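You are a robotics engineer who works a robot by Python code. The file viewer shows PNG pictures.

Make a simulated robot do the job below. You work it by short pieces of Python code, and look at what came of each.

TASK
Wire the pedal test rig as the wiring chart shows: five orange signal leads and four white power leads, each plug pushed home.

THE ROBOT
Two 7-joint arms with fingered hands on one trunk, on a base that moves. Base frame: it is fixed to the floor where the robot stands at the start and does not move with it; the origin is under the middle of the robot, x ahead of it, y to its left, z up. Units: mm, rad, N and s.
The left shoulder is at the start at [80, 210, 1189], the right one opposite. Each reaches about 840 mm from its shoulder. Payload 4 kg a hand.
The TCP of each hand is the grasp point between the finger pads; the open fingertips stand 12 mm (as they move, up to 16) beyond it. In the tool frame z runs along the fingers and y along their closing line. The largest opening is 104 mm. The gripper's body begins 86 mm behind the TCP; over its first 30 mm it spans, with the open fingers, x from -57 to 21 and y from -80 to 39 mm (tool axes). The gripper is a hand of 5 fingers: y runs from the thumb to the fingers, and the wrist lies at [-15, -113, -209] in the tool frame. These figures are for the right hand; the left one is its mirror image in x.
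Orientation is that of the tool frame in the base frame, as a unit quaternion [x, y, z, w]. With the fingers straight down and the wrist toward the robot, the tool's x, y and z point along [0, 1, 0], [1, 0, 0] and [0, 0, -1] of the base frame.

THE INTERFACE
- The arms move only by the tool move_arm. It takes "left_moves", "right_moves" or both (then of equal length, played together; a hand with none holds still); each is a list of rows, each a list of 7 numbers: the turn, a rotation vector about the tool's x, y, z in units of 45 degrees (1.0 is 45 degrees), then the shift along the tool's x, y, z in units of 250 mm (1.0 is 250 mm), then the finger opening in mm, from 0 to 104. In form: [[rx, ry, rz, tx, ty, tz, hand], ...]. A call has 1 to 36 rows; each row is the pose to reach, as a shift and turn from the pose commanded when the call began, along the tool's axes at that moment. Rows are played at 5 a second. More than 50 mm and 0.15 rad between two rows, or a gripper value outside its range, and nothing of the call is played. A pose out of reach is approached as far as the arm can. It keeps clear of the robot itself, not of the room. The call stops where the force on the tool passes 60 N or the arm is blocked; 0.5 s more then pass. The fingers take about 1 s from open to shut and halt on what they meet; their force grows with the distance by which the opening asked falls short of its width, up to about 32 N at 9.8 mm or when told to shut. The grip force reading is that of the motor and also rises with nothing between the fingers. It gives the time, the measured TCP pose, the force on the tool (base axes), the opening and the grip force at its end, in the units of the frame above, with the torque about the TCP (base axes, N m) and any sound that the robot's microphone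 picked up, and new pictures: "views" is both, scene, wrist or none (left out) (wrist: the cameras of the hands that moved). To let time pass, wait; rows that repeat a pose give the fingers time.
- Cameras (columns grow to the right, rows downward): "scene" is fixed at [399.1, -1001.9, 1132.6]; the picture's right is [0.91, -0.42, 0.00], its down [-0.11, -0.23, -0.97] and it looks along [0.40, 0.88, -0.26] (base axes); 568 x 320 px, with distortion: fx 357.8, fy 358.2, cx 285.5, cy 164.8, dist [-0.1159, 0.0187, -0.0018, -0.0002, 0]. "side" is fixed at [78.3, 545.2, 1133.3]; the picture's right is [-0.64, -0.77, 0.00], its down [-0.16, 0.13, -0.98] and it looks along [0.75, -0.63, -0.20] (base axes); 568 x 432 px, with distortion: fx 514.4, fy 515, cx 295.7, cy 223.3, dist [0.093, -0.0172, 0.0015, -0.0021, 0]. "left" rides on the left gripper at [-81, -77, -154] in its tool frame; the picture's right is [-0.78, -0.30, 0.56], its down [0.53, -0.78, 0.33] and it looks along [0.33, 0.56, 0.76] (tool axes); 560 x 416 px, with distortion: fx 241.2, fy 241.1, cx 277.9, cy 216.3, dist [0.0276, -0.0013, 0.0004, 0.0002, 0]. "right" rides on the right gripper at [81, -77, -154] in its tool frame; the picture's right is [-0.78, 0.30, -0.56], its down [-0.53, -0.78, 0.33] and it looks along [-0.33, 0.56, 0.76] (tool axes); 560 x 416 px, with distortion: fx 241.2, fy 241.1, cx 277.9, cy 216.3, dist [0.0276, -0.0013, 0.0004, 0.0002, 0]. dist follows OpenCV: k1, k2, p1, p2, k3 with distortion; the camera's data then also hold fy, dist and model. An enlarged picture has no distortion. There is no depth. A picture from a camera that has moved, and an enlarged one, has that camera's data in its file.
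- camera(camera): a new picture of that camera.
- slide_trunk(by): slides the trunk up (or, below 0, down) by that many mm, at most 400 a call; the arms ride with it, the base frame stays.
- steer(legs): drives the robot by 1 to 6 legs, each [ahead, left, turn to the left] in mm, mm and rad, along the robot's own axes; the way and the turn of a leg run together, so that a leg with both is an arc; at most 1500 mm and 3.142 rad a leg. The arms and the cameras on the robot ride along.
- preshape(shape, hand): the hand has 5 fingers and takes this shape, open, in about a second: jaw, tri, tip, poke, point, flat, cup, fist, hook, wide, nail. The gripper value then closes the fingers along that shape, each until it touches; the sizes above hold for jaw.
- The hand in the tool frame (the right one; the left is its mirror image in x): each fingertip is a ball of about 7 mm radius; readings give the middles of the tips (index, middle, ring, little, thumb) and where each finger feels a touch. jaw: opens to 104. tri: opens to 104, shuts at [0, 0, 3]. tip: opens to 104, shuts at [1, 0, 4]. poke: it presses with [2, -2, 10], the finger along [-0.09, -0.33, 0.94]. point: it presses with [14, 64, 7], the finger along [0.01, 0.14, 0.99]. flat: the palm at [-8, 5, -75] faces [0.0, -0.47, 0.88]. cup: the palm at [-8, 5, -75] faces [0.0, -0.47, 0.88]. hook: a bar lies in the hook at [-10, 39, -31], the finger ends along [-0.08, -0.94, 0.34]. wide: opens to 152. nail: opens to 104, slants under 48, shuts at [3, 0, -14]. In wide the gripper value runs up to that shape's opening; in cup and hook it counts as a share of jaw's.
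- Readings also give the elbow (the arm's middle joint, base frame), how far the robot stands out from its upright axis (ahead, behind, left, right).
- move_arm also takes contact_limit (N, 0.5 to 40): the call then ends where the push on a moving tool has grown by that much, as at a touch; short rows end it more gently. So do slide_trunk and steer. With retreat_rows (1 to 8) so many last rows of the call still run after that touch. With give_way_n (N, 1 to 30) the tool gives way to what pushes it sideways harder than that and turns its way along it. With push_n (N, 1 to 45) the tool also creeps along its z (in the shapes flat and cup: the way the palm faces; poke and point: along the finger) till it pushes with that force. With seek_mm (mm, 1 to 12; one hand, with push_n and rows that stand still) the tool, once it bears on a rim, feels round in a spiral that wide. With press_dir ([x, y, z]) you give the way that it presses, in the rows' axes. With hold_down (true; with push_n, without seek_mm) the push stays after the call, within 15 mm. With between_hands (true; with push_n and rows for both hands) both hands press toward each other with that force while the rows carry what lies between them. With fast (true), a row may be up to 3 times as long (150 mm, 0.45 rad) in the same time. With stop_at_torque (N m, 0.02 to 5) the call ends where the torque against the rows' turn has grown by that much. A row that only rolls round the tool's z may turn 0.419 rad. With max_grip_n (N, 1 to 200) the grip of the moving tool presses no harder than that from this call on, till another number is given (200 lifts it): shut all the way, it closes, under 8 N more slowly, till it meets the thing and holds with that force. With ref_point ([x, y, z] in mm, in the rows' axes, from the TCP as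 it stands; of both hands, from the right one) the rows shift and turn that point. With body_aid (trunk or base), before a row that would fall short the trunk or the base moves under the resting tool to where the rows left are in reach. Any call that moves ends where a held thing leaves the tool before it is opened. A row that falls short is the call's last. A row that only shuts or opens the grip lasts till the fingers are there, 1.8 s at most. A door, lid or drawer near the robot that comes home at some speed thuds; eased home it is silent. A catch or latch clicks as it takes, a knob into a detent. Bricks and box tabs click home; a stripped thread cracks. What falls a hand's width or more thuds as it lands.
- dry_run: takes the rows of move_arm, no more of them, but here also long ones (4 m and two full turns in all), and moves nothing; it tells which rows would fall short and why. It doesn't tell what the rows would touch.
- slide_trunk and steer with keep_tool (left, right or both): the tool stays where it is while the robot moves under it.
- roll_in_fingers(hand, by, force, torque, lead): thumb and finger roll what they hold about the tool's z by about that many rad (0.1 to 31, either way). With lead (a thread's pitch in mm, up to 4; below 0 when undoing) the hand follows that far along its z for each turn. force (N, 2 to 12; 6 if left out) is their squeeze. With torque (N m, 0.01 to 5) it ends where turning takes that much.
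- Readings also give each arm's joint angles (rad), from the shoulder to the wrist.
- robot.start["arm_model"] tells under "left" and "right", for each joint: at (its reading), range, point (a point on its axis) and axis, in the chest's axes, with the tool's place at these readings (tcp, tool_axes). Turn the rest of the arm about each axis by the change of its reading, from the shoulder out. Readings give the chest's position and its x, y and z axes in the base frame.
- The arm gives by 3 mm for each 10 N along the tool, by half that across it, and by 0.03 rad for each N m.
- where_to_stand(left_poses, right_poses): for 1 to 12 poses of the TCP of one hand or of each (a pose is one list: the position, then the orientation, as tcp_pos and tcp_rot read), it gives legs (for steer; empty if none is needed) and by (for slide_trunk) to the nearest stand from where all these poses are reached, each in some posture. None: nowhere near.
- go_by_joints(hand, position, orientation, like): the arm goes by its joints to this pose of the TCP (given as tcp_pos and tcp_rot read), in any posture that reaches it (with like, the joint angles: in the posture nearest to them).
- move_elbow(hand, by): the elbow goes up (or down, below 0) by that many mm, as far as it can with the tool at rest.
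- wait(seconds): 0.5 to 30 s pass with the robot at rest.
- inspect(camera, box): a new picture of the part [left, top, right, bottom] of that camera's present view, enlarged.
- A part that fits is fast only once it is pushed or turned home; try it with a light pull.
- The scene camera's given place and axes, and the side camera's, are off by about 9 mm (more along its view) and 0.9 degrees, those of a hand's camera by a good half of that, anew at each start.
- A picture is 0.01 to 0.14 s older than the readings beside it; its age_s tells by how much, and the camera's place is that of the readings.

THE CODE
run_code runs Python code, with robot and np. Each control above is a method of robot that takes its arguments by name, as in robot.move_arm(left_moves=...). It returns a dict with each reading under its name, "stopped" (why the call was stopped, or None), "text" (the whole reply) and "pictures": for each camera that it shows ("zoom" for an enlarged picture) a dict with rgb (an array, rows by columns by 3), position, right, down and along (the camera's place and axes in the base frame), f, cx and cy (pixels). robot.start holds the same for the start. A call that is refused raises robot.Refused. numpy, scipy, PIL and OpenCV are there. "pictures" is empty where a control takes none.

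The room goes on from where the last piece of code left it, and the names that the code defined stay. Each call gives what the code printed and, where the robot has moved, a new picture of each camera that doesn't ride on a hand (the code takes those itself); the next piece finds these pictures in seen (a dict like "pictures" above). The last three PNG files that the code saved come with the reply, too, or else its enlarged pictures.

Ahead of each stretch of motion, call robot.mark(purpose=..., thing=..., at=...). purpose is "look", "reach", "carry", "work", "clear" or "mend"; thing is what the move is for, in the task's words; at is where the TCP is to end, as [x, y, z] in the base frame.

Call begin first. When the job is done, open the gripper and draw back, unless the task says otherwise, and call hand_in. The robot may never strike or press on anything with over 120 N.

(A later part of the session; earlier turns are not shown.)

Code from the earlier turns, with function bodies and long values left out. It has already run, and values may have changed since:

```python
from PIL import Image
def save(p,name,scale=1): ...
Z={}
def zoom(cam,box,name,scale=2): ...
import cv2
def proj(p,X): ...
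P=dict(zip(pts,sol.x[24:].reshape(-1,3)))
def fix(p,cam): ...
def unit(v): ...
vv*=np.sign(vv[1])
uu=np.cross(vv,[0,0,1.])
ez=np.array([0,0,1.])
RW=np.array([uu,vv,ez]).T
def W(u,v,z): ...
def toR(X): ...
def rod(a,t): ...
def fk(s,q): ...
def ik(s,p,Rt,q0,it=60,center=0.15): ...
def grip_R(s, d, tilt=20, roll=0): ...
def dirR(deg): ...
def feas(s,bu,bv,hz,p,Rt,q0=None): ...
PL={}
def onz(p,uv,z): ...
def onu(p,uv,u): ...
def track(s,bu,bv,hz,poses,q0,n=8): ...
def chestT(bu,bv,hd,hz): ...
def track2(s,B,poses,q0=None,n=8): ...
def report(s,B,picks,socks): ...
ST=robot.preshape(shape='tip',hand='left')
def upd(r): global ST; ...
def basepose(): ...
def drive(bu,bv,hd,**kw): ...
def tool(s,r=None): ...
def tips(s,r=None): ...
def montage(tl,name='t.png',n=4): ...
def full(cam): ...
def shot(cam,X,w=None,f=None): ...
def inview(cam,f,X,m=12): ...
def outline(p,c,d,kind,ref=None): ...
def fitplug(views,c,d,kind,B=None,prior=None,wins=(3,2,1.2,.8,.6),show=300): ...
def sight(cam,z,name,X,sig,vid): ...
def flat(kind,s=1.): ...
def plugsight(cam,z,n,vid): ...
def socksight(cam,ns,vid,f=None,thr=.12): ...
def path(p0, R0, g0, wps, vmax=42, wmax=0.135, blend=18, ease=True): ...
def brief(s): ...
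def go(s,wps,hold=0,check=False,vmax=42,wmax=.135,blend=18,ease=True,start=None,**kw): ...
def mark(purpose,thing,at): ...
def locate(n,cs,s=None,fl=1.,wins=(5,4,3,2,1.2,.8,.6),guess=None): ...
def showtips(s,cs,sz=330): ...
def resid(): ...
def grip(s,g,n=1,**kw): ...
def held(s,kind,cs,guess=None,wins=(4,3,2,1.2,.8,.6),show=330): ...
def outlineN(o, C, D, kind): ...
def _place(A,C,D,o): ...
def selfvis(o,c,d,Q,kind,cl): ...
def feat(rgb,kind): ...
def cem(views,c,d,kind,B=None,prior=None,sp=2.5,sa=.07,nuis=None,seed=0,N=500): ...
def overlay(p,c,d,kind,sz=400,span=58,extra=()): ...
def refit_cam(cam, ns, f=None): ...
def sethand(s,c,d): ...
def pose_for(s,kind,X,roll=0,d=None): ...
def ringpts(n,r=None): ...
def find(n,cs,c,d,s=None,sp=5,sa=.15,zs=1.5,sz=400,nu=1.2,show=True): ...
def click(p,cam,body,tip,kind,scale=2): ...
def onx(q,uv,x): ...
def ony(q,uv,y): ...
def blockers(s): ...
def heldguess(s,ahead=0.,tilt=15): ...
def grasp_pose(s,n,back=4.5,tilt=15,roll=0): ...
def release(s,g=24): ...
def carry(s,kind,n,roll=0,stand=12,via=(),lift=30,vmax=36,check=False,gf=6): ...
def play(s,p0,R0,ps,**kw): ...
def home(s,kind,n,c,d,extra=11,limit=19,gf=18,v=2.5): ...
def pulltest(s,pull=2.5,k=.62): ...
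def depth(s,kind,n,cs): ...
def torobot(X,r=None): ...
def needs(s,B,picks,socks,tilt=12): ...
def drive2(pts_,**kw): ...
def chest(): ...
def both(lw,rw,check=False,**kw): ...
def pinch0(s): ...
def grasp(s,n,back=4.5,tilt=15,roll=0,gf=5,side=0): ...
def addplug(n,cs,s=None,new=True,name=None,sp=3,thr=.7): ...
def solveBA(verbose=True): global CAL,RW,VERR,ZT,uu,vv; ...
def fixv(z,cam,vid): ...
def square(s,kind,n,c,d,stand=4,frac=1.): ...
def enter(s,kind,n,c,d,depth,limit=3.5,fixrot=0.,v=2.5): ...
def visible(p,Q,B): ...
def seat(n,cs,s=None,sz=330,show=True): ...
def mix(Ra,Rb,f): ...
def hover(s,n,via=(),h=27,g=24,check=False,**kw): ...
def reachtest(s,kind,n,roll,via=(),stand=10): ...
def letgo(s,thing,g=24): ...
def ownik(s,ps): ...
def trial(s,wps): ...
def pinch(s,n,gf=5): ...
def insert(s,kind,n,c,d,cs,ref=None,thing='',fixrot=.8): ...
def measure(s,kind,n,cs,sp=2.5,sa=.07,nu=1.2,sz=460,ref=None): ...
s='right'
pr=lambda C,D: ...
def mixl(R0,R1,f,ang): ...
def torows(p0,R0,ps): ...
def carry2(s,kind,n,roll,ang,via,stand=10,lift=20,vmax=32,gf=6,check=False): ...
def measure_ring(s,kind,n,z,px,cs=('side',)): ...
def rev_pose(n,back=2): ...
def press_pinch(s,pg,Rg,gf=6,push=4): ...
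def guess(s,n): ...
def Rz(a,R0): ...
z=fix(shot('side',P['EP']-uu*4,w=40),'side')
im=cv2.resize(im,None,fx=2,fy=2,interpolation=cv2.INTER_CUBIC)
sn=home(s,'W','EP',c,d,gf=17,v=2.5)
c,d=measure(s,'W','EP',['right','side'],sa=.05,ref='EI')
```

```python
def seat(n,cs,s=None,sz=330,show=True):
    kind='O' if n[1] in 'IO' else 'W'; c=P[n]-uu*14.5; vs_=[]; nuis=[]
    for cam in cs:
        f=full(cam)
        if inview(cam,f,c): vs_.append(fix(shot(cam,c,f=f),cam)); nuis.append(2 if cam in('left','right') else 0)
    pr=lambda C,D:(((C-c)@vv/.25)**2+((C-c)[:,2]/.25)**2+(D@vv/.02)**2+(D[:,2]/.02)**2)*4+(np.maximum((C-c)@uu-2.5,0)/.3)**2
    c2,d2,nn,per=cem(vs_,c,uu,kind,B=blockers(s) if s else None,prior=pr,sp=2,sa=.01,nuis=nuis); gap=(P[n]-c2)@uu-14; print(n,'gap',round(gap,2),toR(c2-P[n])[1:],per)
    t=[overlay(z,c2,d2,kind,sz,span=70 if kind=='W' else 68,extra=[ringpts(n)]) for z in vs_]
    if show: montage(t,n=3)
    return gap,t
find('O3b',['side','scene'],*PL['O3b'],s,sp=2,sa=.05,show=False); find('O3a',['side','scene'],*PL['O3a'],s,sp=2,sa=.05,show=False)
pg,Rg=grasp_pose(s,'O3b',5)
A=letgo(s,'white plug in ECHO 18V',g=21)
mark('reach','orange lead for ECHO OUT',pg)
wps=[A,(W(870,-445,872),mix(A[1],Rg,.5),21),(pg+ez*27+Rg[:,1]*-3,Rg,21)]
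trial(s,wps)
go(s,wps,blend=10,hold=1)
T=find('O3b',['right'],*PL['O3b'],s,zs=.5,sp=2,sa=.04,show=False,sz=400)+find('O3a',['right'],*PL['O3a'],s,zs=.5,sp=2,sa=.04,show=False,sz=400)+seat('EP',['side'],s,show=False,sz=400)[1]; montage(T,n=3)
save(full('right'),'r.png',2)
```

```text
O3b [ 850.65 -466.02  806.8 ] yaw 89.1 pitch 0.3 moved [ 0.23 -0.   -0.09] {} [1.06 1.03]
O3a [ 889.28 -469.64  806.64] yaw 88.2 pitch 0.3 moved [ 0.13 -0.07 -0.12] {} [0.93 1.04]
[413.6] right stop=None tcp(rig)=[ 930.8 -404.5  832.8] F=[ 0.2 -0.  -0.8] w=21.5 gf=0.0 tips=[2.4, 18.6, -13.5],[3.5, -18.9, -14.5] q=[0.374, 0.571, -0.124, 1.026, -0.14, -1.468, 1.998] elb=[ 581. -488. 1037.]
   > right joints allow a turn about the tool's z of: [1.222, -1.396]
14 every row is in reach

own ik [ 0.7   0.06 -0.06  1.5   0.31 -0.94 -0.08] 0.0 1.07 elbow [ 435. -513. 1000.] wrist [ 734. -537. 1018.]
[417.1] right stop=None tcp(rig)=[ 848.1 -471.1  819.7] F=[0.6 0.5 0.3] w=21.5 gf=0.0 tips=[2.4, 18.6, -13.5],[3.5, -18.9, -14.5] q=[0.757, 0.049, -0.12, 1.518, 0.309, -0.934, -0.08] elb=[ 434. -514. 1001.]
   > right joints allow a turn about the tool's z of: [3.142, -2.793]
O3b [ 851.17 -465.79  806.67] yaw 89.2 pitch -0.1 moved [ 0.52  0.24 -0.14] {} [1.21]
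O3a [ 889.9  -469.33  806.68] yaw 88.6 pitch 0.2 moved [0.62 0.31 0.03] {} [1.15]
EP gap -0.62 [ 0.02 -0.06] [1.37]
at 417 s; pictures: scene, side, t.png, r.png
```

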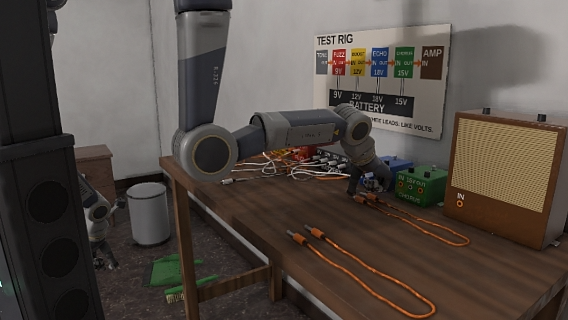

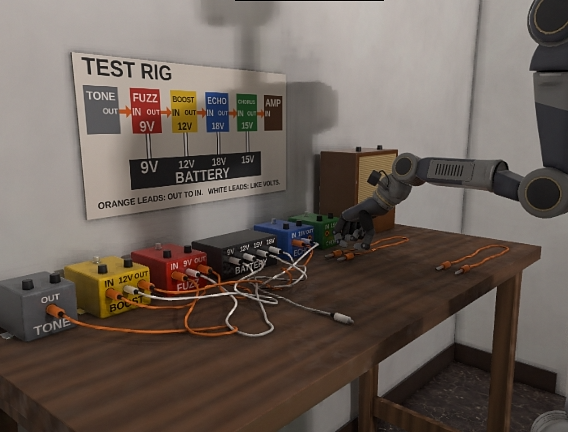

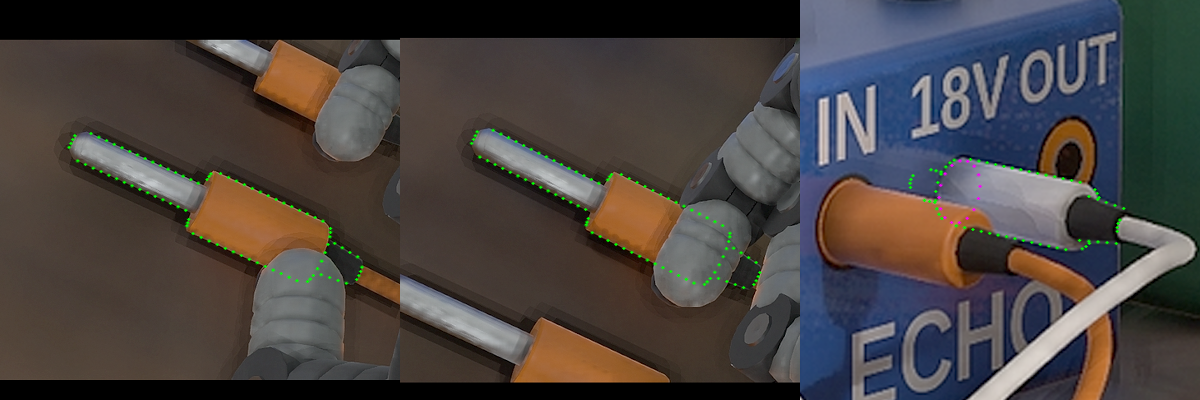

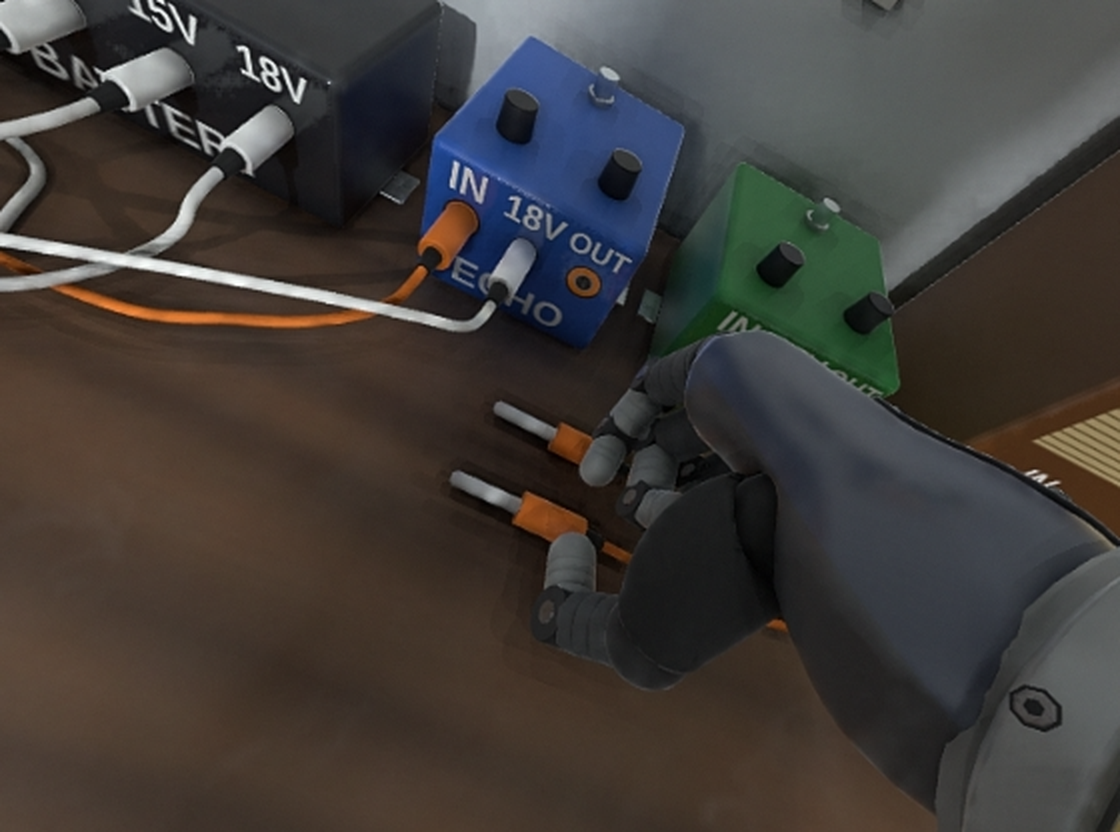

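```python
pg,Rg=grasp_pose(s,'O3b',4.5); y=Rg[:,1]
go(s,[(pg+ez*13-y*4.5,Rg,21),(pg+ez*7-y*8.5,Rg,21),(pg+ez*2-y*13,Rg,21),(pg-ez*4-y*13.5,Rg,21)],vmax=5,ease=False,blend=1,contact_limit=3.5)
print('touch at',(tool(s)[0]-pg)@RW)
PL['O3b']=(PL['O3b'][0]-y*7,PL['O3b'][1])
T=find('O3b',['right'],*PL['O3b'],s,zs=.5,sp=3,sa=.1,show=False,sz=400); montage(T,n=1)
p,Rt=tool(s); cb,db=PL['O3b']; print('b in hand',Rt.T@(cb-p),Rt.T@db)
save(shot('side',PL['O3b'][0]+uu*15,w=70),'b.png',1.3)
```

```text
[419.2] right stop=stopped in row 7 (right hand): the force on the tool changed by as much as was asked; the commanded pose now lies on the row's line, as far along as the tool got tcp(rig)=[ 838.5 -469.8  791.9] F=[-0.   0.6 -0.1] w=21.4 gf=0.0 tips=[3.3, 17.7, -14.1],[2.8, -17.6, -15.6] q=[0.756, 0.019, -0.115, 1.463, 0.33, -0.864, -0.112] elb=[ 426. -512.  999.]
   > right joints allow a turn about the tool's z of: [3.142, -2.793]
   > stopped in row 7 (right hand): the force on the tool changed by as much as was asked; the commanded pose now lies on the row's line, as far along as the tool got
touch at [-13.6   -0.04  -1.37]
O3b [ 842.81 -466.22  806.5 ] yaw 93.0 pitch -0.1 moved [-1.36 -0.54 -0.17] {} [1.21]
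b in hand [  7.28   4.15 -13.19] [ 0.96 -0.07  0.26]
at 419 s; pictures: scene, side, t.png, b.png
```

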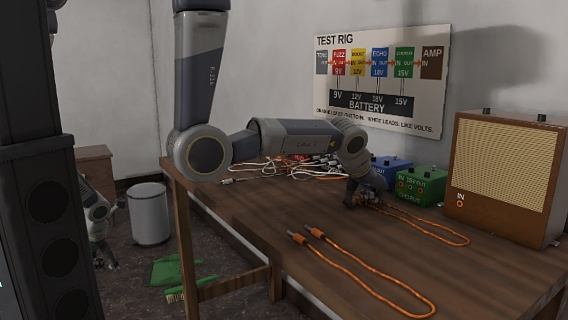

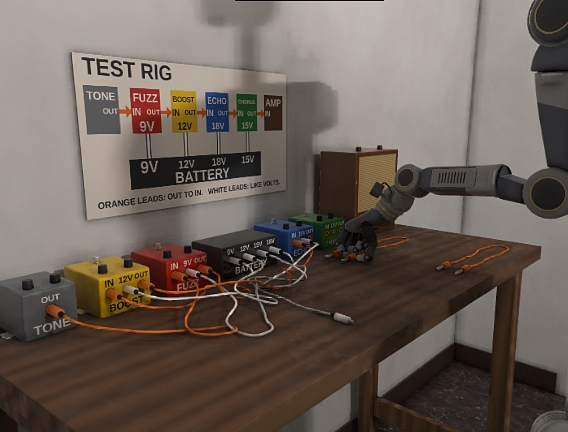

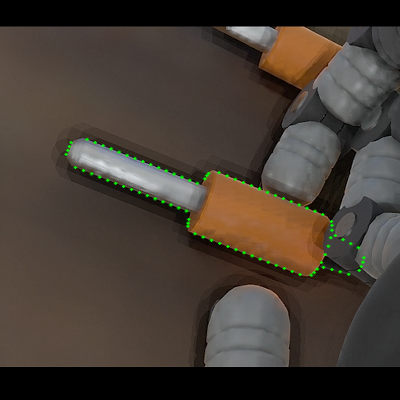

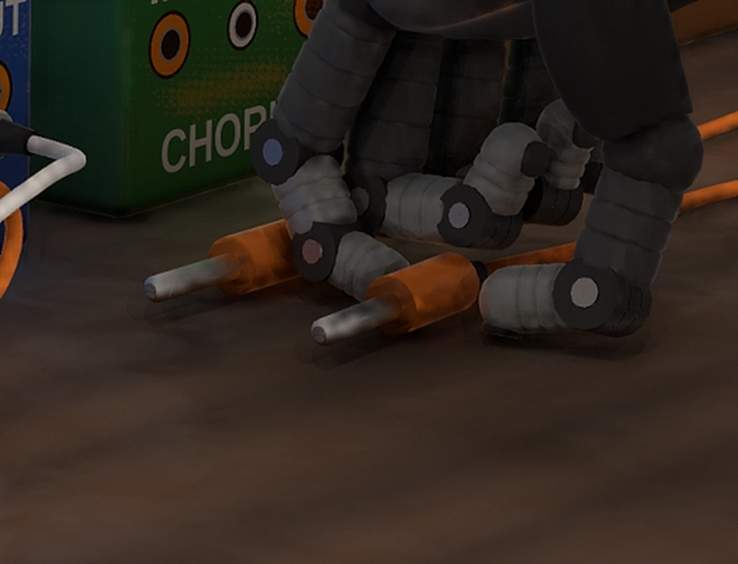

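```python
ok=pinch(s,'O3b',6); print(ok)
via=[(W(835,-452,850),.5)]
if ok: carry2(s,'O','EO',-28,-89,via,check=True)
save(shot('right',PL['O3b'][0]+vv*10,w=180),'a.png',1.3)
```

```text
[421.2] right stop=None tcp(rig)=[ 838.1 -469.8  791.5] F=[0.8 0.1 3. ] w=9.4 gf=5.7 tips=[4.0, 11.3, -14.3],[3.5, -12.2, -16.3] q=[0.756, 0.017, -0.115, 1.461, 0.332, -0.859, -0.115] elb=[ 426. -513. 1001.]
   > right_touch: [[1.9, 7.8, -11.8], -, -, -, [3.1, -7.4, -14.1]]
   > right joints allow a turn about the tool's z of: [3.142, -2.793]
guess (array([  6.14,  -2.39, -11.37]), array([ 0.97, -0.03,  0.26]))
True
15 every row is in reach

own ik [ 0.41  0.59 -0.08  0.97 -0.17 -1.41  1.97] 0.0 0.6 elbow [ 585. -491. 1041.] wrist [ 878. -426. 1058.]
at 421 s; pictures: scene, side, a.png
```

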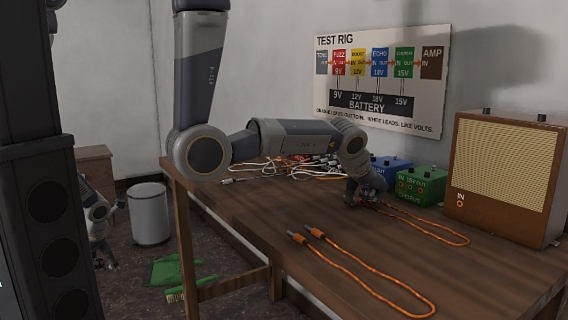

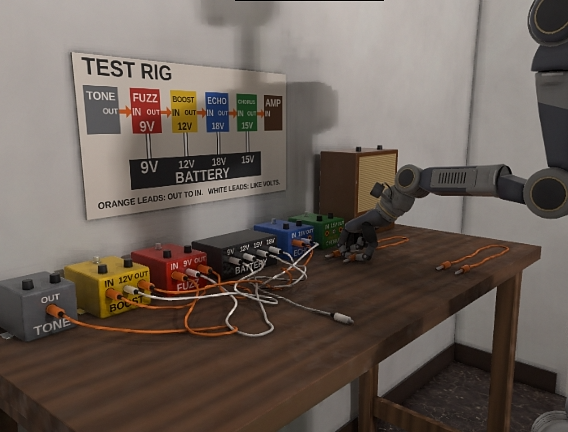

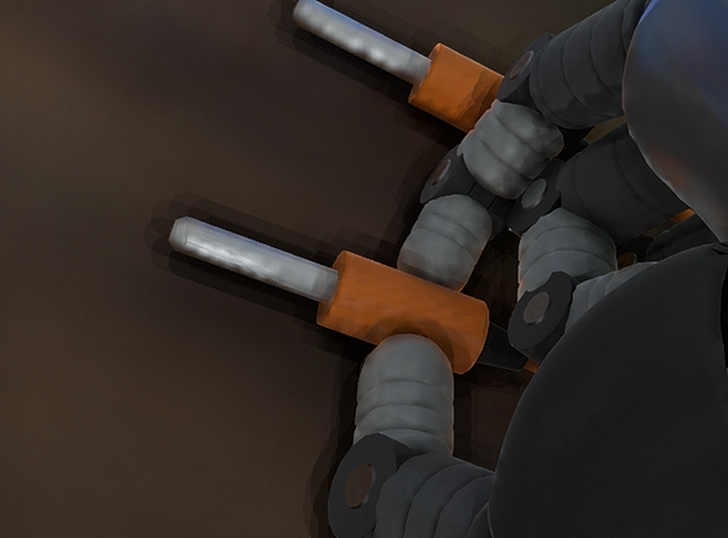

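```python
mark('carry','orange lead to ECHO OUT',P['EO']-uu*55)
carry2(s,'O','EO',-28,-89,[(W(832,-458,848),.45)],lift=26,vmax=20)
c,d=measure(s,'O','EO',['right','side'],sa=.12,ref='EP')
save(full('right'),'r.png',2)
```

```text
[425.1] right stop=None tcp(rig)=[ 892.2 -434.8  829.3] F=[ 0.   0.3 -0.8] w=8.5 gf=6.0 tips=[4.0, 11.3, -14.3],[3.2, -13.0, -15.1] q=[0.476, 0.407, -0.199, 1.25, -0.141, -1.508, 2.0] elb=[ 544. -510. 1016.]
   > right_touch: [[3.0, 5.7, -13.3], -, -, -, [2.6, -7.9, -13.4]]
   > right joints allow a turn about the tool's z of: [1.571, -1.396]
ref EP [-0.46 -1.48 -0.21] [1.41]
in hand [  6.82  -1.82 -12.18] tilt -15.5 skew -5.6
tip-socket (u,v,z) [-9.05  1.96  1.42] yaw 4.1 pitch 1.3 {0: array([-0.01,  0.19])} [0.98 1.05]
at 425 s; pictures: scene, side, t.png, r.png
```

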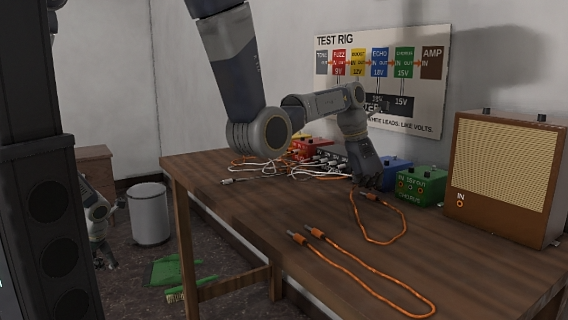

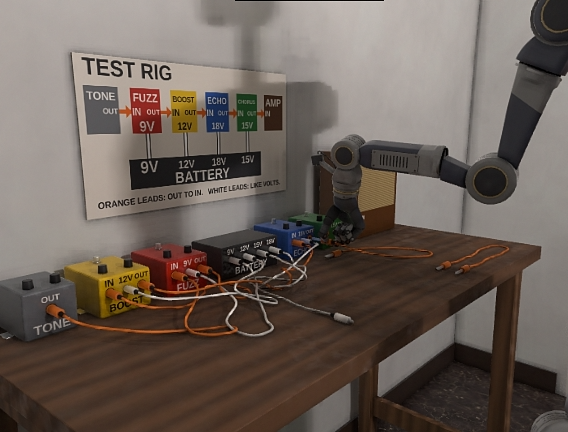

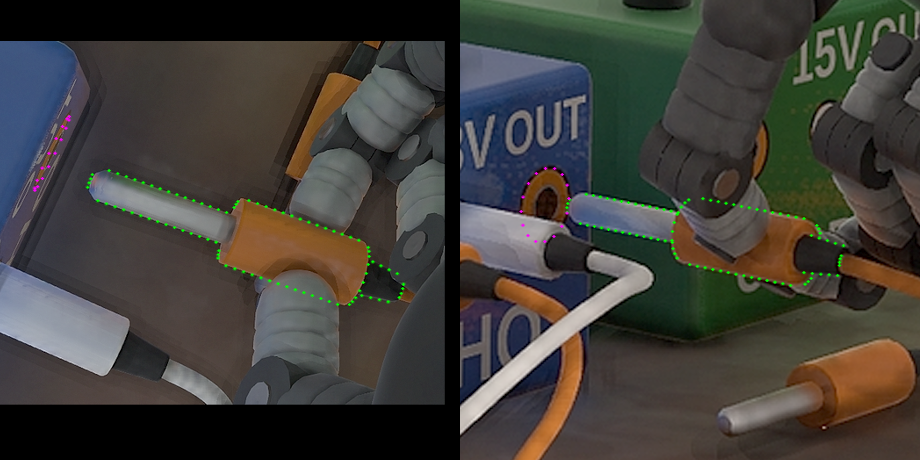

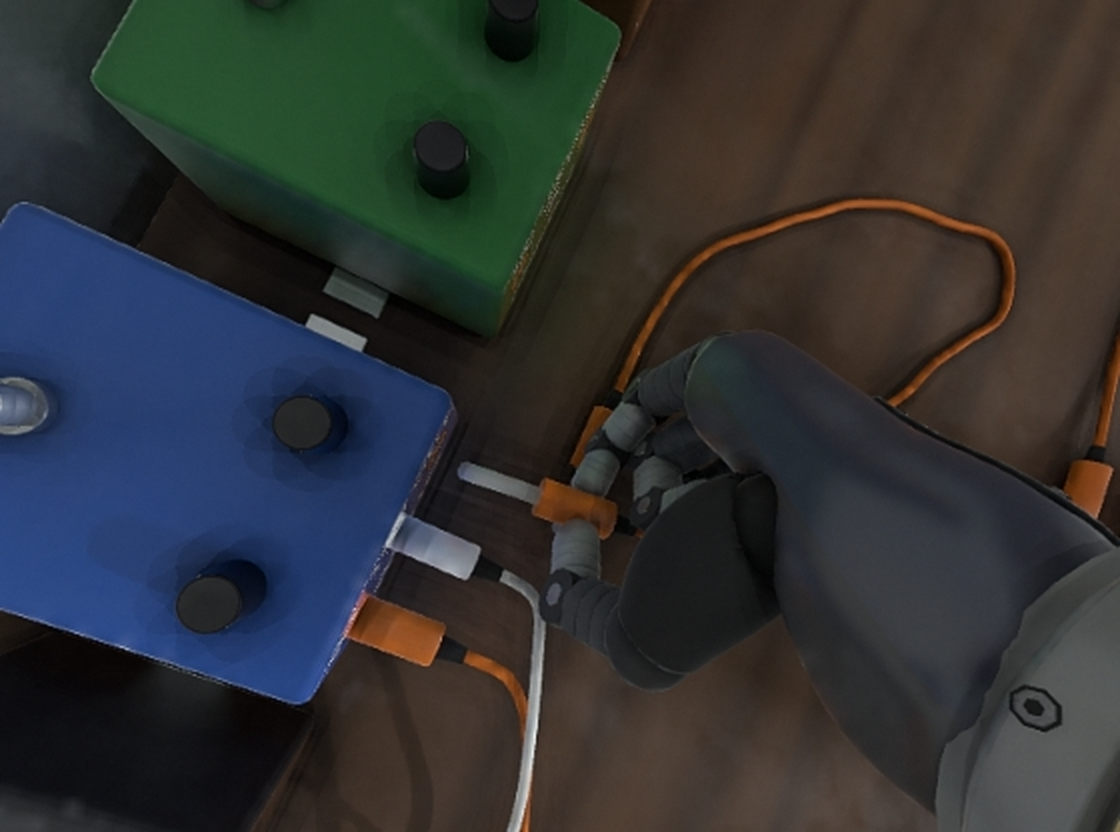

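```python
sn,c,d=insert(s,'O','EO',c,d,['right','side'],ref='EP',thing='orange plug into ECHO OUT',fixrot=.8)
print(sn)
if sn:
    pulltest(s,pull=2.5,k=.68)
c,d=measure(s,'O','EO',['right','side'],sa=.05,ref='EP')
```

```text
[427.4] right stop=stopped in row 9 (right hand): the force on the tool changed by as much as was asked; the commanded pose now lies on the row's line, as far along as the tool got tcp(rig)=[ 913.5 -434.   826.8] F=[1.1 0.  0.5] w=8.5 gf=6.0 tips=[3.7, 10.4, -14.4],[3.2, -13.0, -15.1] q=[0.478, 0.49, -0.229, 1.133, -0.122, -1.501, 2.077] elb=[ 564. -507. 1027.]
   > right_touch: [[2.9, 5.7, -14.1], -, -, -, [3.0, -8.3, -14.1]]
   > right joints allow a turn about the tool's z of: [1.571, -1.396]
   > stopped in row 9 (right hand): the force on the tool changed by as much as was asked; the commanded pose now lies on the row's line, as far along as the tool got
advanced [21.29  0.72 -2.5 ]
ref EP [-0.16 -1.96 -0.44] [1.7]
in hand [  4.9   -3.06 -12.75] tilt -13.5 skew -4.6
tip-socket (u,v,z) [10.27 -0.38  0.1 ] yaw -1.3 pitch 2.0 {0: array([0.74, 0.06])} [0.97 0.91]
lateral [ 0.   -0.64  1.54] remaining 19.7
[429.9] right stop=None tcp(rig)=[ 935.8 -433.5  829.7] F=[-10.2  -0.6   2.4] w=7.6 gf=14.8 tips=[5.8, 9.5, -13.9],[0.1, -12.7, -15.8] q=[0.469, 0.579, -0.216, 1.004, -0.108, -1.468, 2.07] elb=[ 587. -503. 1038.]
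   > right_touch: [[5.7, 6.4, -11.8], -, -, -, [1.0, -7.2, -15.7]]
   > right joints allow a turn about the tool's z of: [1.222, -1.396]
advanced [22.37  0.55  2.9 ]
False
ref EP [-0.24 -0.83 -0.11] [1.76]
in hand [  0.84  -1.09 -13.76] tilt -11.3 skew -8.9
tip-socket (u,v,z) [28.22  0.99  4.85] yaw 1.6 pitch 5.6 {0: array([ 0.36, -0.05])} [0.93 0.91]
at 430 s; pictures: scene, side, t0.png, t.png
```

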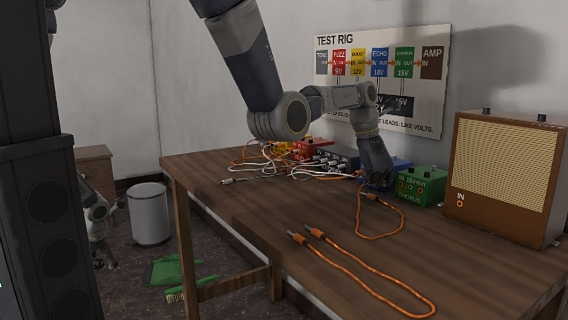

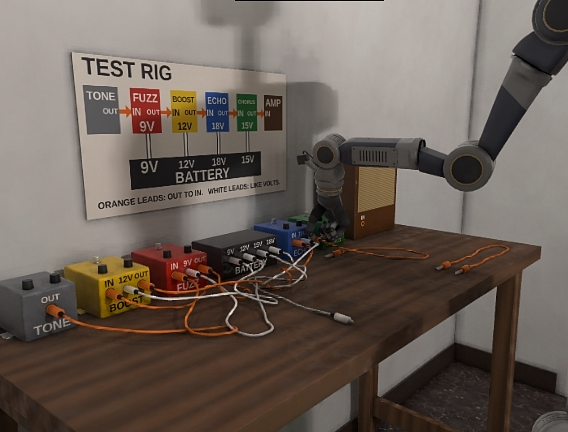

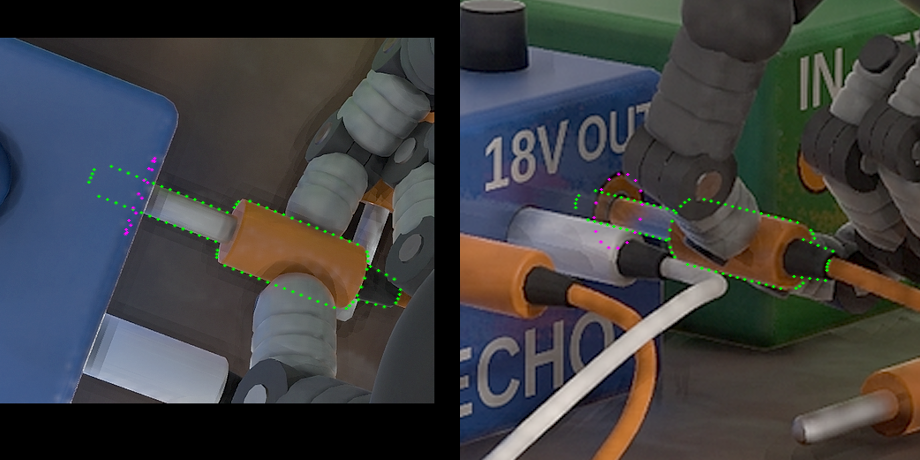

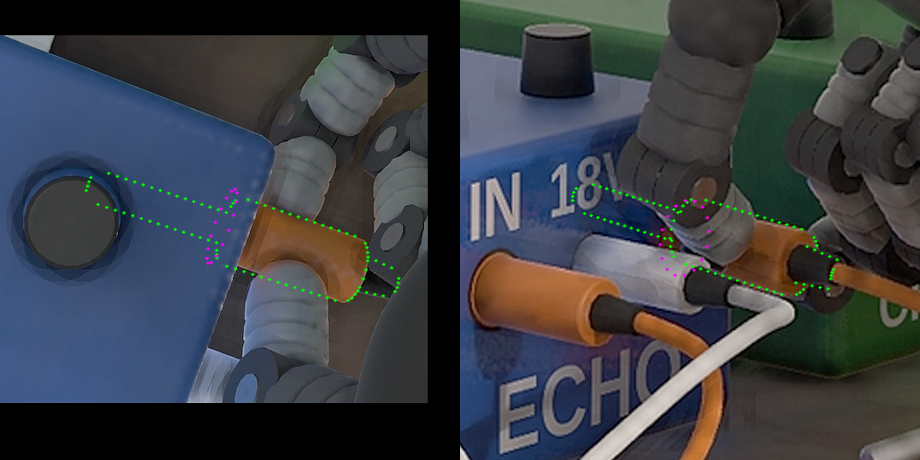

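```python
print([toR(t-P['EO']).round(1) for t in tips(s)])
p,Rt=tool(s)
ps=path(p,Rt,0,[(p+uu*6-ez*.5,Rt,0)],vmax=2,ease=False)
play(s,p,Rt,ps,contact_limit=10,max_grip_n=18); sn='snap' in ST['text']; print(sn)
print([toR(t-P['EO']).round(1) for t in tips(s)])
g_,t=seat('EO',['right','side'],s,sz=460)
```

```text
[array([-11.8, -10.6,  -3.2]), array([-37. , -16.5,  38.4]), array([-53.9, -13.6,  41.9]), array([-66.8, -12.5,  44. ]), array([-15.8,   9.3,   7.6])]
[431.2] right stop=None tcp(rig)=[ 938.7 -433.2  830.1] F=[-14.5   0.8   1.8] w=7.7 gf=17.7 tips=[3.6, 9.8, -14.0],[2.0, -11.8, -16.6] q=[0.468, 0.595, -0.215, 0.979, -0.106, -1.459, 2.066] elb=[ 591. -503. 1041.]
   > right_touch: [[2.9, 6.1, -13.3], -, -, -, [3.1, -8.2, -14.4]]
   > right joints allow a turn about the tool's z of: [1.047, -1.571]
   > heard: snap
True
[array([-11. , -10.1,  -3.3]), array([-34.1, -16.3,  38.7]), array([-51. , -13.4,  42.3]), array([-63.9, -12.3,  44.4]), array([-11.4,   8.1,   8.6])]
EO gap -0.33 [-0.03  0.09] [0.8  0.91]
at 431 s; pictures: scene, side, t.png
```

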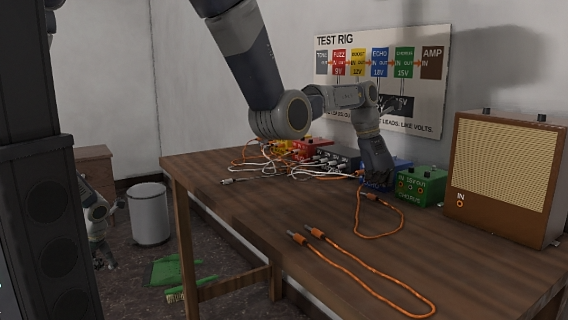

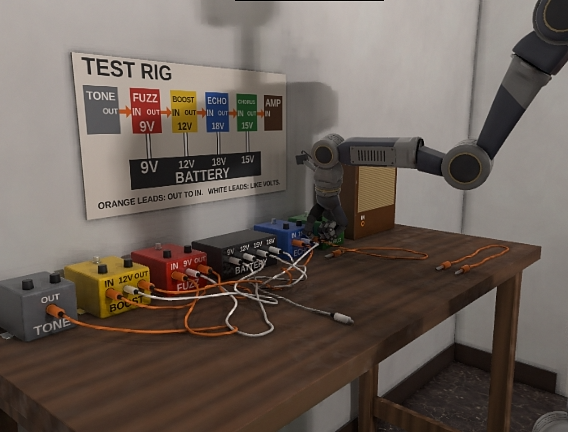

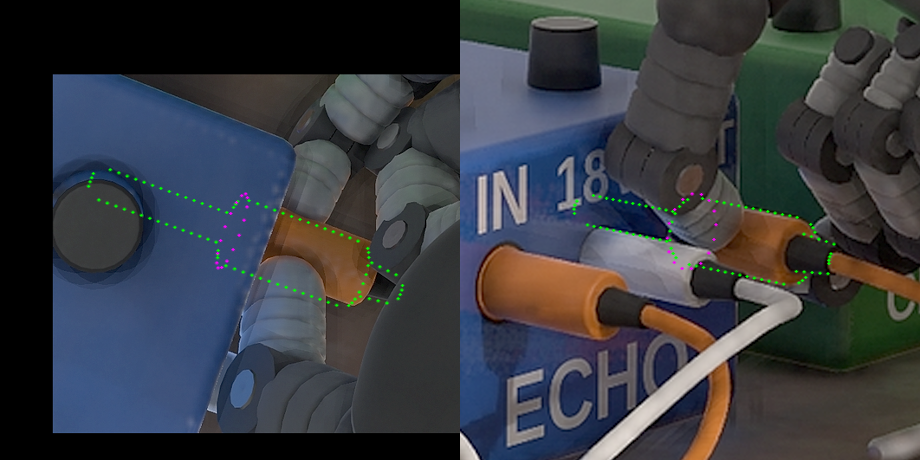

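```python
pulltest(s,pull=2.5,k=.68)
g_,t=seat('EO',['side'],s,sz=400,show=False)
T=find('O3a',['side','scene'],*PL['O3a'],s,sp=3,sa=.1,show=False,sz=400); montage(t+T,n=3)
zoom('scene',[320,160,450,250],'tg',2)
```

```text
[432.1] right stop=None tcp(rig)=[ 937.3 -433.1  829.3] F=[-0.3  1.7 -0.8] w=7.6 gf=18.1 tips=[4.0, 9.4, -14.0],[4.1, -13.7, -16.3] q=[0.473, 0.571, -0.215, 1.023, -0.112, -1.466, 2.063] elb=[ 584. -505. 1035.]
   > right_touch: [[3.0, 5.4, -12.1], -, -, -, [4.0, -7.5, -13.9]]
   > right joints allow a turn about the tool's z of: [1.222, -1.396]
EO gap -0.28 [-0.05  0.17] [1.]
O3a [ 890.09 -469.19  806.84] yaw 89.8 pitch 0.1 moved [0.19 0.14 0.16] {} [0.89 1.04]
at 432 s; pictures: scene, side, t.png, tg.png
```

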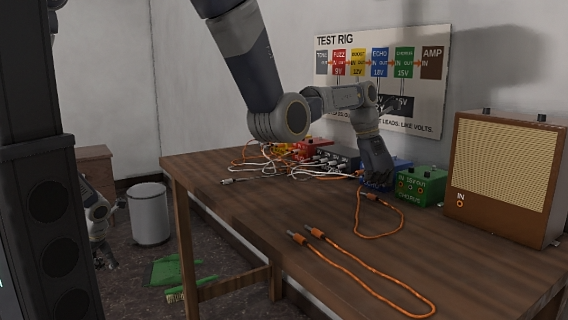

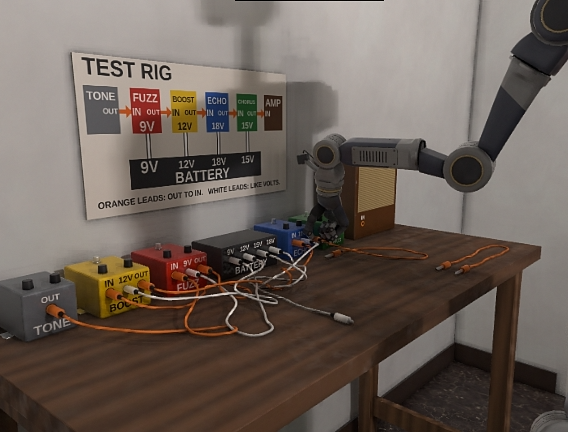

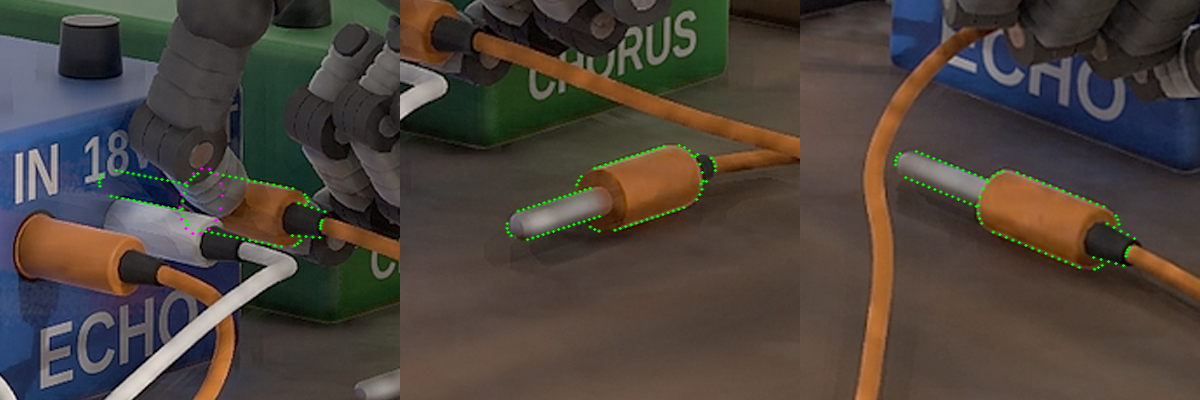

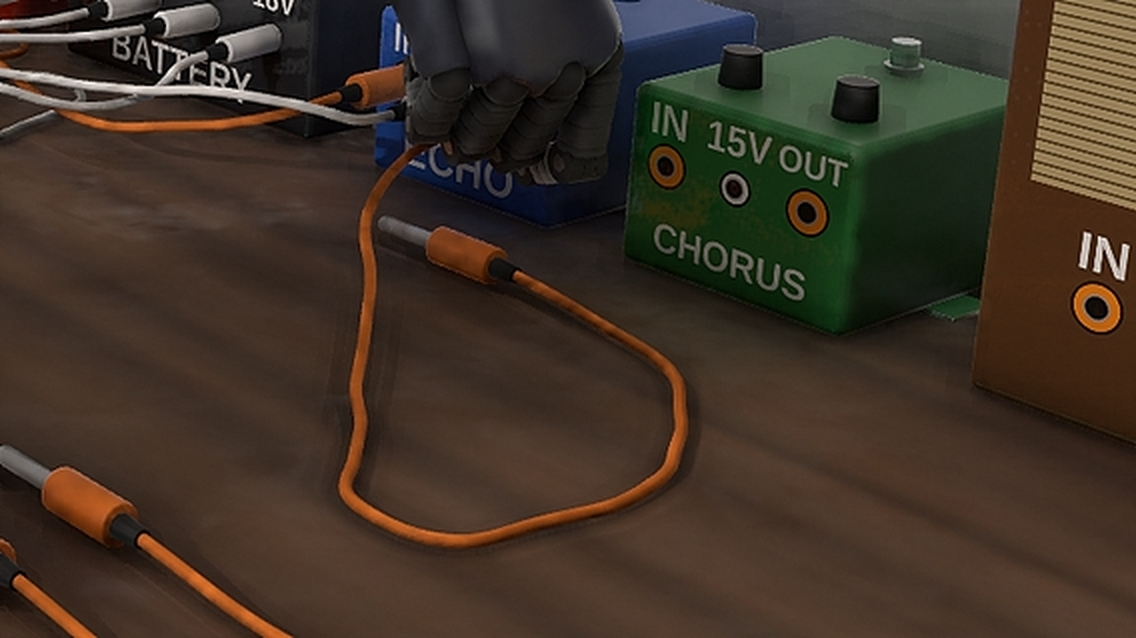

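```python
p,Rt=tool(s); go(s,[(p-uu*3,Rt,0)],vmax=3,ease=False,hold=1)
g_,t=seat('EO',['side'],s,sz=400,show=False)
if abs(g_)<1.2:
    pg,Rg=grasp_pose(s,'O3a',5.5)
    A=letgo(s,'orange plug in ECHO OUT',g=21)
    mark('reach','orange lead, free plug (for CHORUS IN)',pg)
    wps=[A,(W(895,-470,880),mix(A[1],Rg,.5),21),(pg+ez*50-uu*5-vv*8,Rg,21)]
    trial(s,wps)
    go(s,wps,blend=10,hold=1)
    T=find('O3a',['right'],*PL['O3a'],s,zs=.5,sp=2,sa=.04,show=False,sz=400)
    save(full('right'),'r.png',2); zoom('scene',[320,160,450,250],'tg',2); zoom('side',[280,205,390,285],'ts',2)
```

```text
[432.8] right stop=None tcp(rig)=[ 935.7 -433.8  828.6] F=[5.4 2.1 0.9] w=7.1 gf=17.9 tips=[4.0, 9.4, -14.0],[4.1, -13.0, -14.7] q=[0.473, 0.564, -0.215, 1.033, -0.113, -1.468, 2.063] elb=[ 583. -502. 1033.]
   > right_touch: [[3.8, 4.9, -13.0], -, -, -, [5.4, -8.1, -13.1]]
   > right joints allow a turn about the tool's z of: [1.396, -1.396]
EO gap -0.32 [-0.07  0.22] [0.99]
[434.9] right stop=None tcp(rig)=[ 935.  -433.6  829.6] F=[-0.3 -0.4  0.5] w=21.6 gf=0.2 tips=[1.9, 17.9, -14.3],[2.9, -18.6, -15.0] q=[0.471, 0.565, -0.215, 1.03, -0.113, -1.466, 2.059] elb=[ 581. -505. 1037.]
   > right joints allow a turn about the tool's z of: [1.222, -1.396]
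15 every row is in reach

own ik [ 0.83  0.21 -0.19  1.43  0.35 -1.01 -0.07] 0.0 1.0 elbow [ 475. -526. 1002.] wrist [ 772. -550. 1041.]
[438.4] right stop=None tcp(rig)=[ 883.6 -482.5  843.6] F=[-0.3 -0.1  0.3] w=21.4 gf=0.1 tips=[1.9, 17.9, -14.3],[1.6, -18.2, -15.5] q=[0.909, 0.187, -0.281, 1.456, 0.346, -1.005, -0.044] elb=[ 469. -530. 1005.]
   > right joints allow a turn about the tool's z of: [2.793, -2.094]
O3a [ 890.5  -468.87  806.98] yaw 89.9 pitch 0.3 moved [0.41 0.32 0.14] {} [1.16]
at 438 s; pictures: scene, side, r.png, tg.png, ts.png
```

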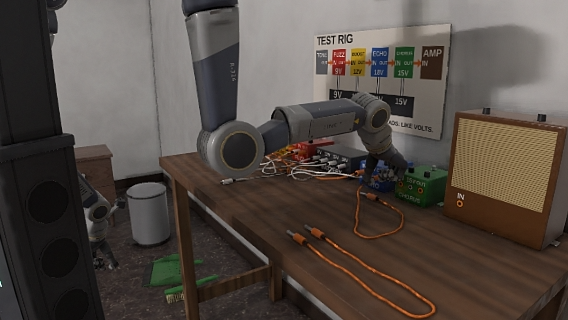

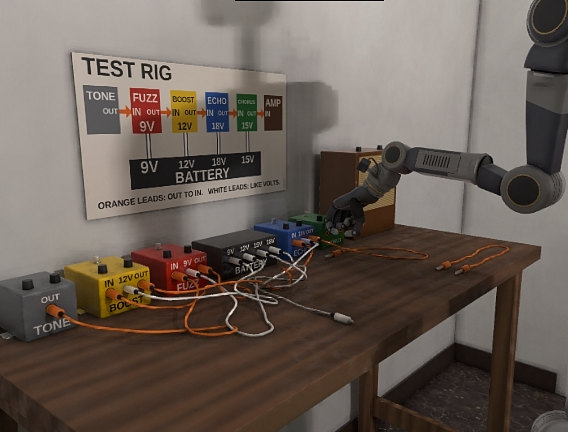

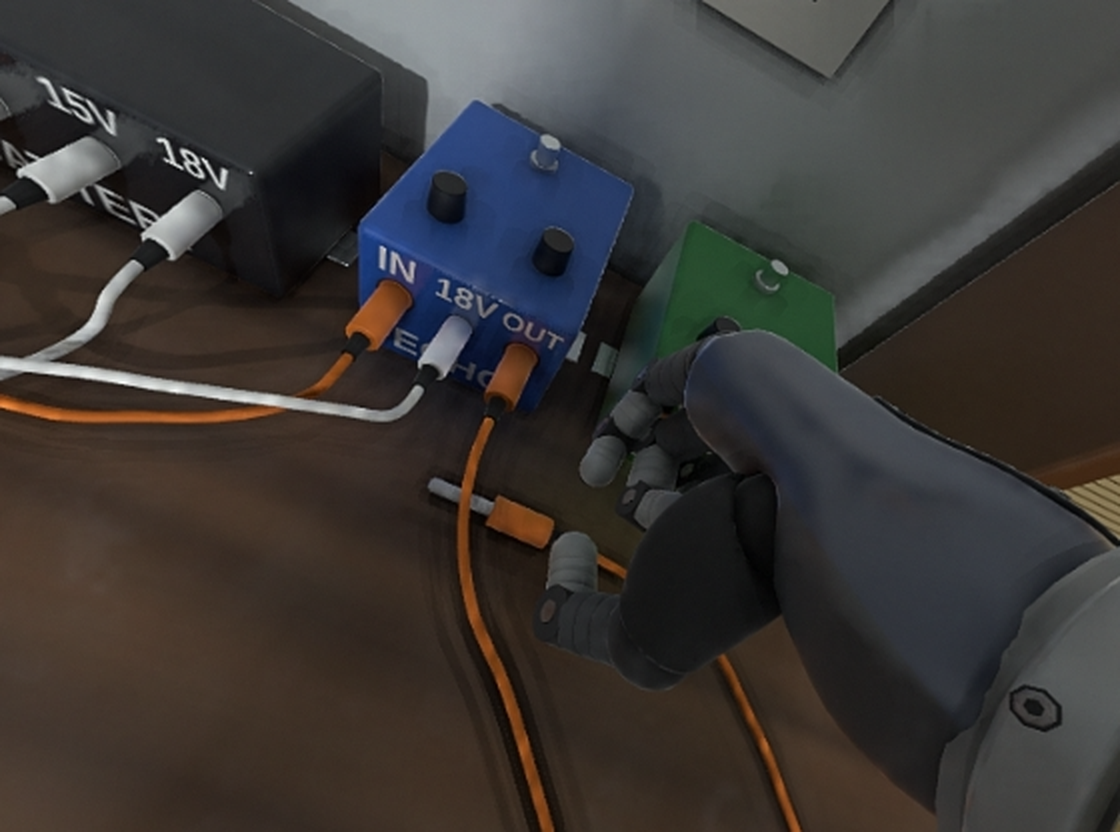

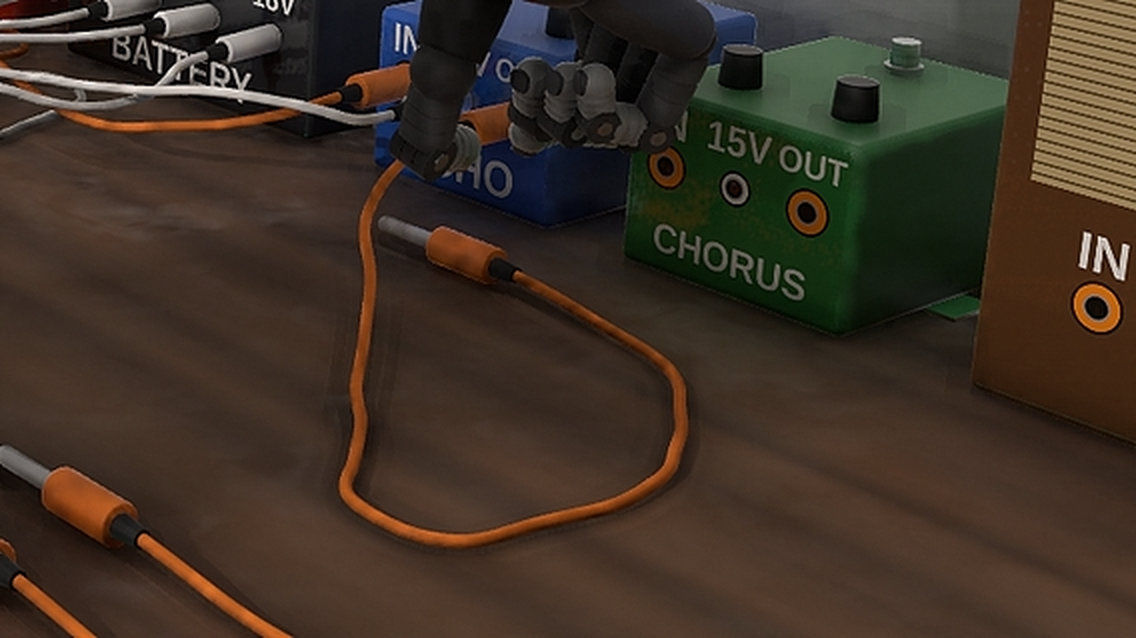

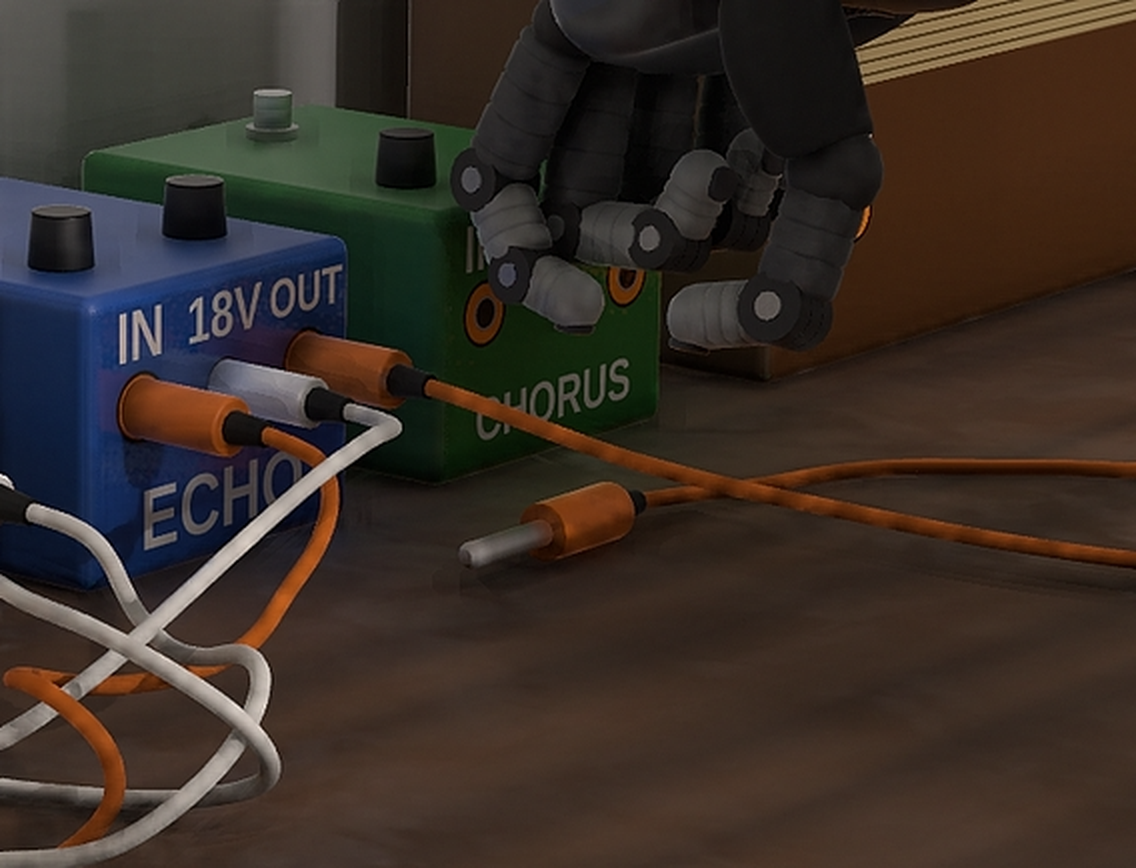

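```python
ff=fix(full('right'),'right'); zs_=fix(Z['ts'],'side')
side_px=np.array([(430,383),(520,417),(600,449),(680,474),(745,490),(830,507),(950,531),(1050,549),(1130,558)],float)
tt=np.linspace(0,len(side_px)-1,400); SP=np.c_[np.interp(tt,np.arange(len(side_px)),side_px[:,0]),np.interp(tt,np.arange(len(side_px)),side_px[:,1])]
for px in [(487,425),(470,475),(463,540),(470,600),(487,648),(510,715),(528,775),(543,825)]:
    best=None
    for zz_ in np.arange(800,846,.5):
        X=onz(ff,(np.array(px)+.5)/2-.5,zz_); q=(proj(zs_,X)+.5)*2-.5; dd=np.linalg.norm(SP-q,axis=1).min()
        if best is None or dd<best[0]: best=(dd,X)
    print(px,round(best[0],1),toR(best[1]).round(1))
```

```text
(487, 425) 1.1 [ 908.4 -436.9  843. ]
(470, 475) 1.0 [ 887.  -439.2  839. ]
(463, 540) 0.2 [ 864.7 -447.1  832. ]
(470, 600) 0.3 [ 846.9 -458.6  826.5]
(487, 648) 0.7 [ 834.8 -471.3  822. ]
(510, 715) 1.1 [ 818.2 -488.2  817. ]
(528, 775) 0.8 [ 803.7 -501.8  812.5]
(543, 825) 1.1 [ 792.2 -512.4  810. ]
at 438 s; pictures: none, as the robot has not moved
```

```python
pg,Rg=grasp_pose(s,'O3a',5.5); y=Rg[:,1]; da=PL['O3a'][1]; sd=-3.5*y
go(s,[(pg+sd+ez*24-da*13,Rg,21),(pg+sd+ez*13-da*11,Rg,21)],vmax=9,ease=False,blend=3)
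go(s,[(pg+sd+ez*4,Rg,21),(pg+sd-ez*5,Rg,21)],vmax=5,ease=False,blend=1,contact_limit=3.5)
e=(tool(s)[0]-pg)@RW; print('touch at',e)
if -4.5<e[2]<2.2:
    ok=pinch(s,'O3a',6); print(ok)
save(shot('right',PL['O3a'][0]+vv*10,w=200),'a.png',1.3); zoom('side',[280,205,390,285],'ts',1.5)
```

```text
[439.8] right stop=None tcp(rig)=[ 888.7 -482.5  804.9] F=[-1.   0.4  0.3] w=21.4 gf=0.1 tips=[1.9, 17.9, -14.3],[1.6, -18.2, -15.5] q=[0.906, 0.194, -0.278, 1.323, 0.389, -0.888, -0.124] elb=[ 474. -531. 1003.]
   > right joints allow a turn about the tool's z of: [2.443, -1.745]
[441.5] right stop=stopped in row 5 (right hand): the force on the tool changed by as much as was asked; the commanded pose now lies on the row's line, as far along as the tool got tcp(rig)=[ 887.5 -475.7  793.8] F=[-0.  -0.1  1.4] w=21.5 gf=0.1 tips=[1.9, 17.9, -14.3],[1.6, -18.2, -15.5] q=[0.881, 0.188, -0.283, 1.292, 0.37, -0.841, -0.093] elb=[ 471. -528. 1002.]
   > right_touch: [-, -, -, -, [-2.5, -19.6, -7.7]]
   > right joints allow a turn about the tool's z of: [2.443, -1.745]
   > stopped in row 5 (right hand): the force on the tool changed by as much as was asked; the commanded pose now lies on the row's line, as far along as the tool got
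touch at [-4.   -1.94  0.53]
[443.0] right stop=None tcp(rig)=[ 887.5 -476.2  793.5] F=[1.3 0.2 3.4] w=9.1 gf=5.4 tips=[4.5, 11.2, -14.0],[3.0, -14.3, -14.3] q=[0.881, 0.187, -0.283, 1.29, 0.372, -0.838, -0.096] elb=[ 471. -528. 1002.]
   > right_touch: [[2.0, 8.4, -11.7], -, -, -, [2.8, -7.5, -14.4]]
   > right joints allow a turn about the tool's z of: [2.443, -1.745]
guess (array([  9.79,  -2.48, -10.44]), array([ 0.97, -0.02,  0.25]))
True
at 443 s; pictures: scene, side, a.png, ts.png
```

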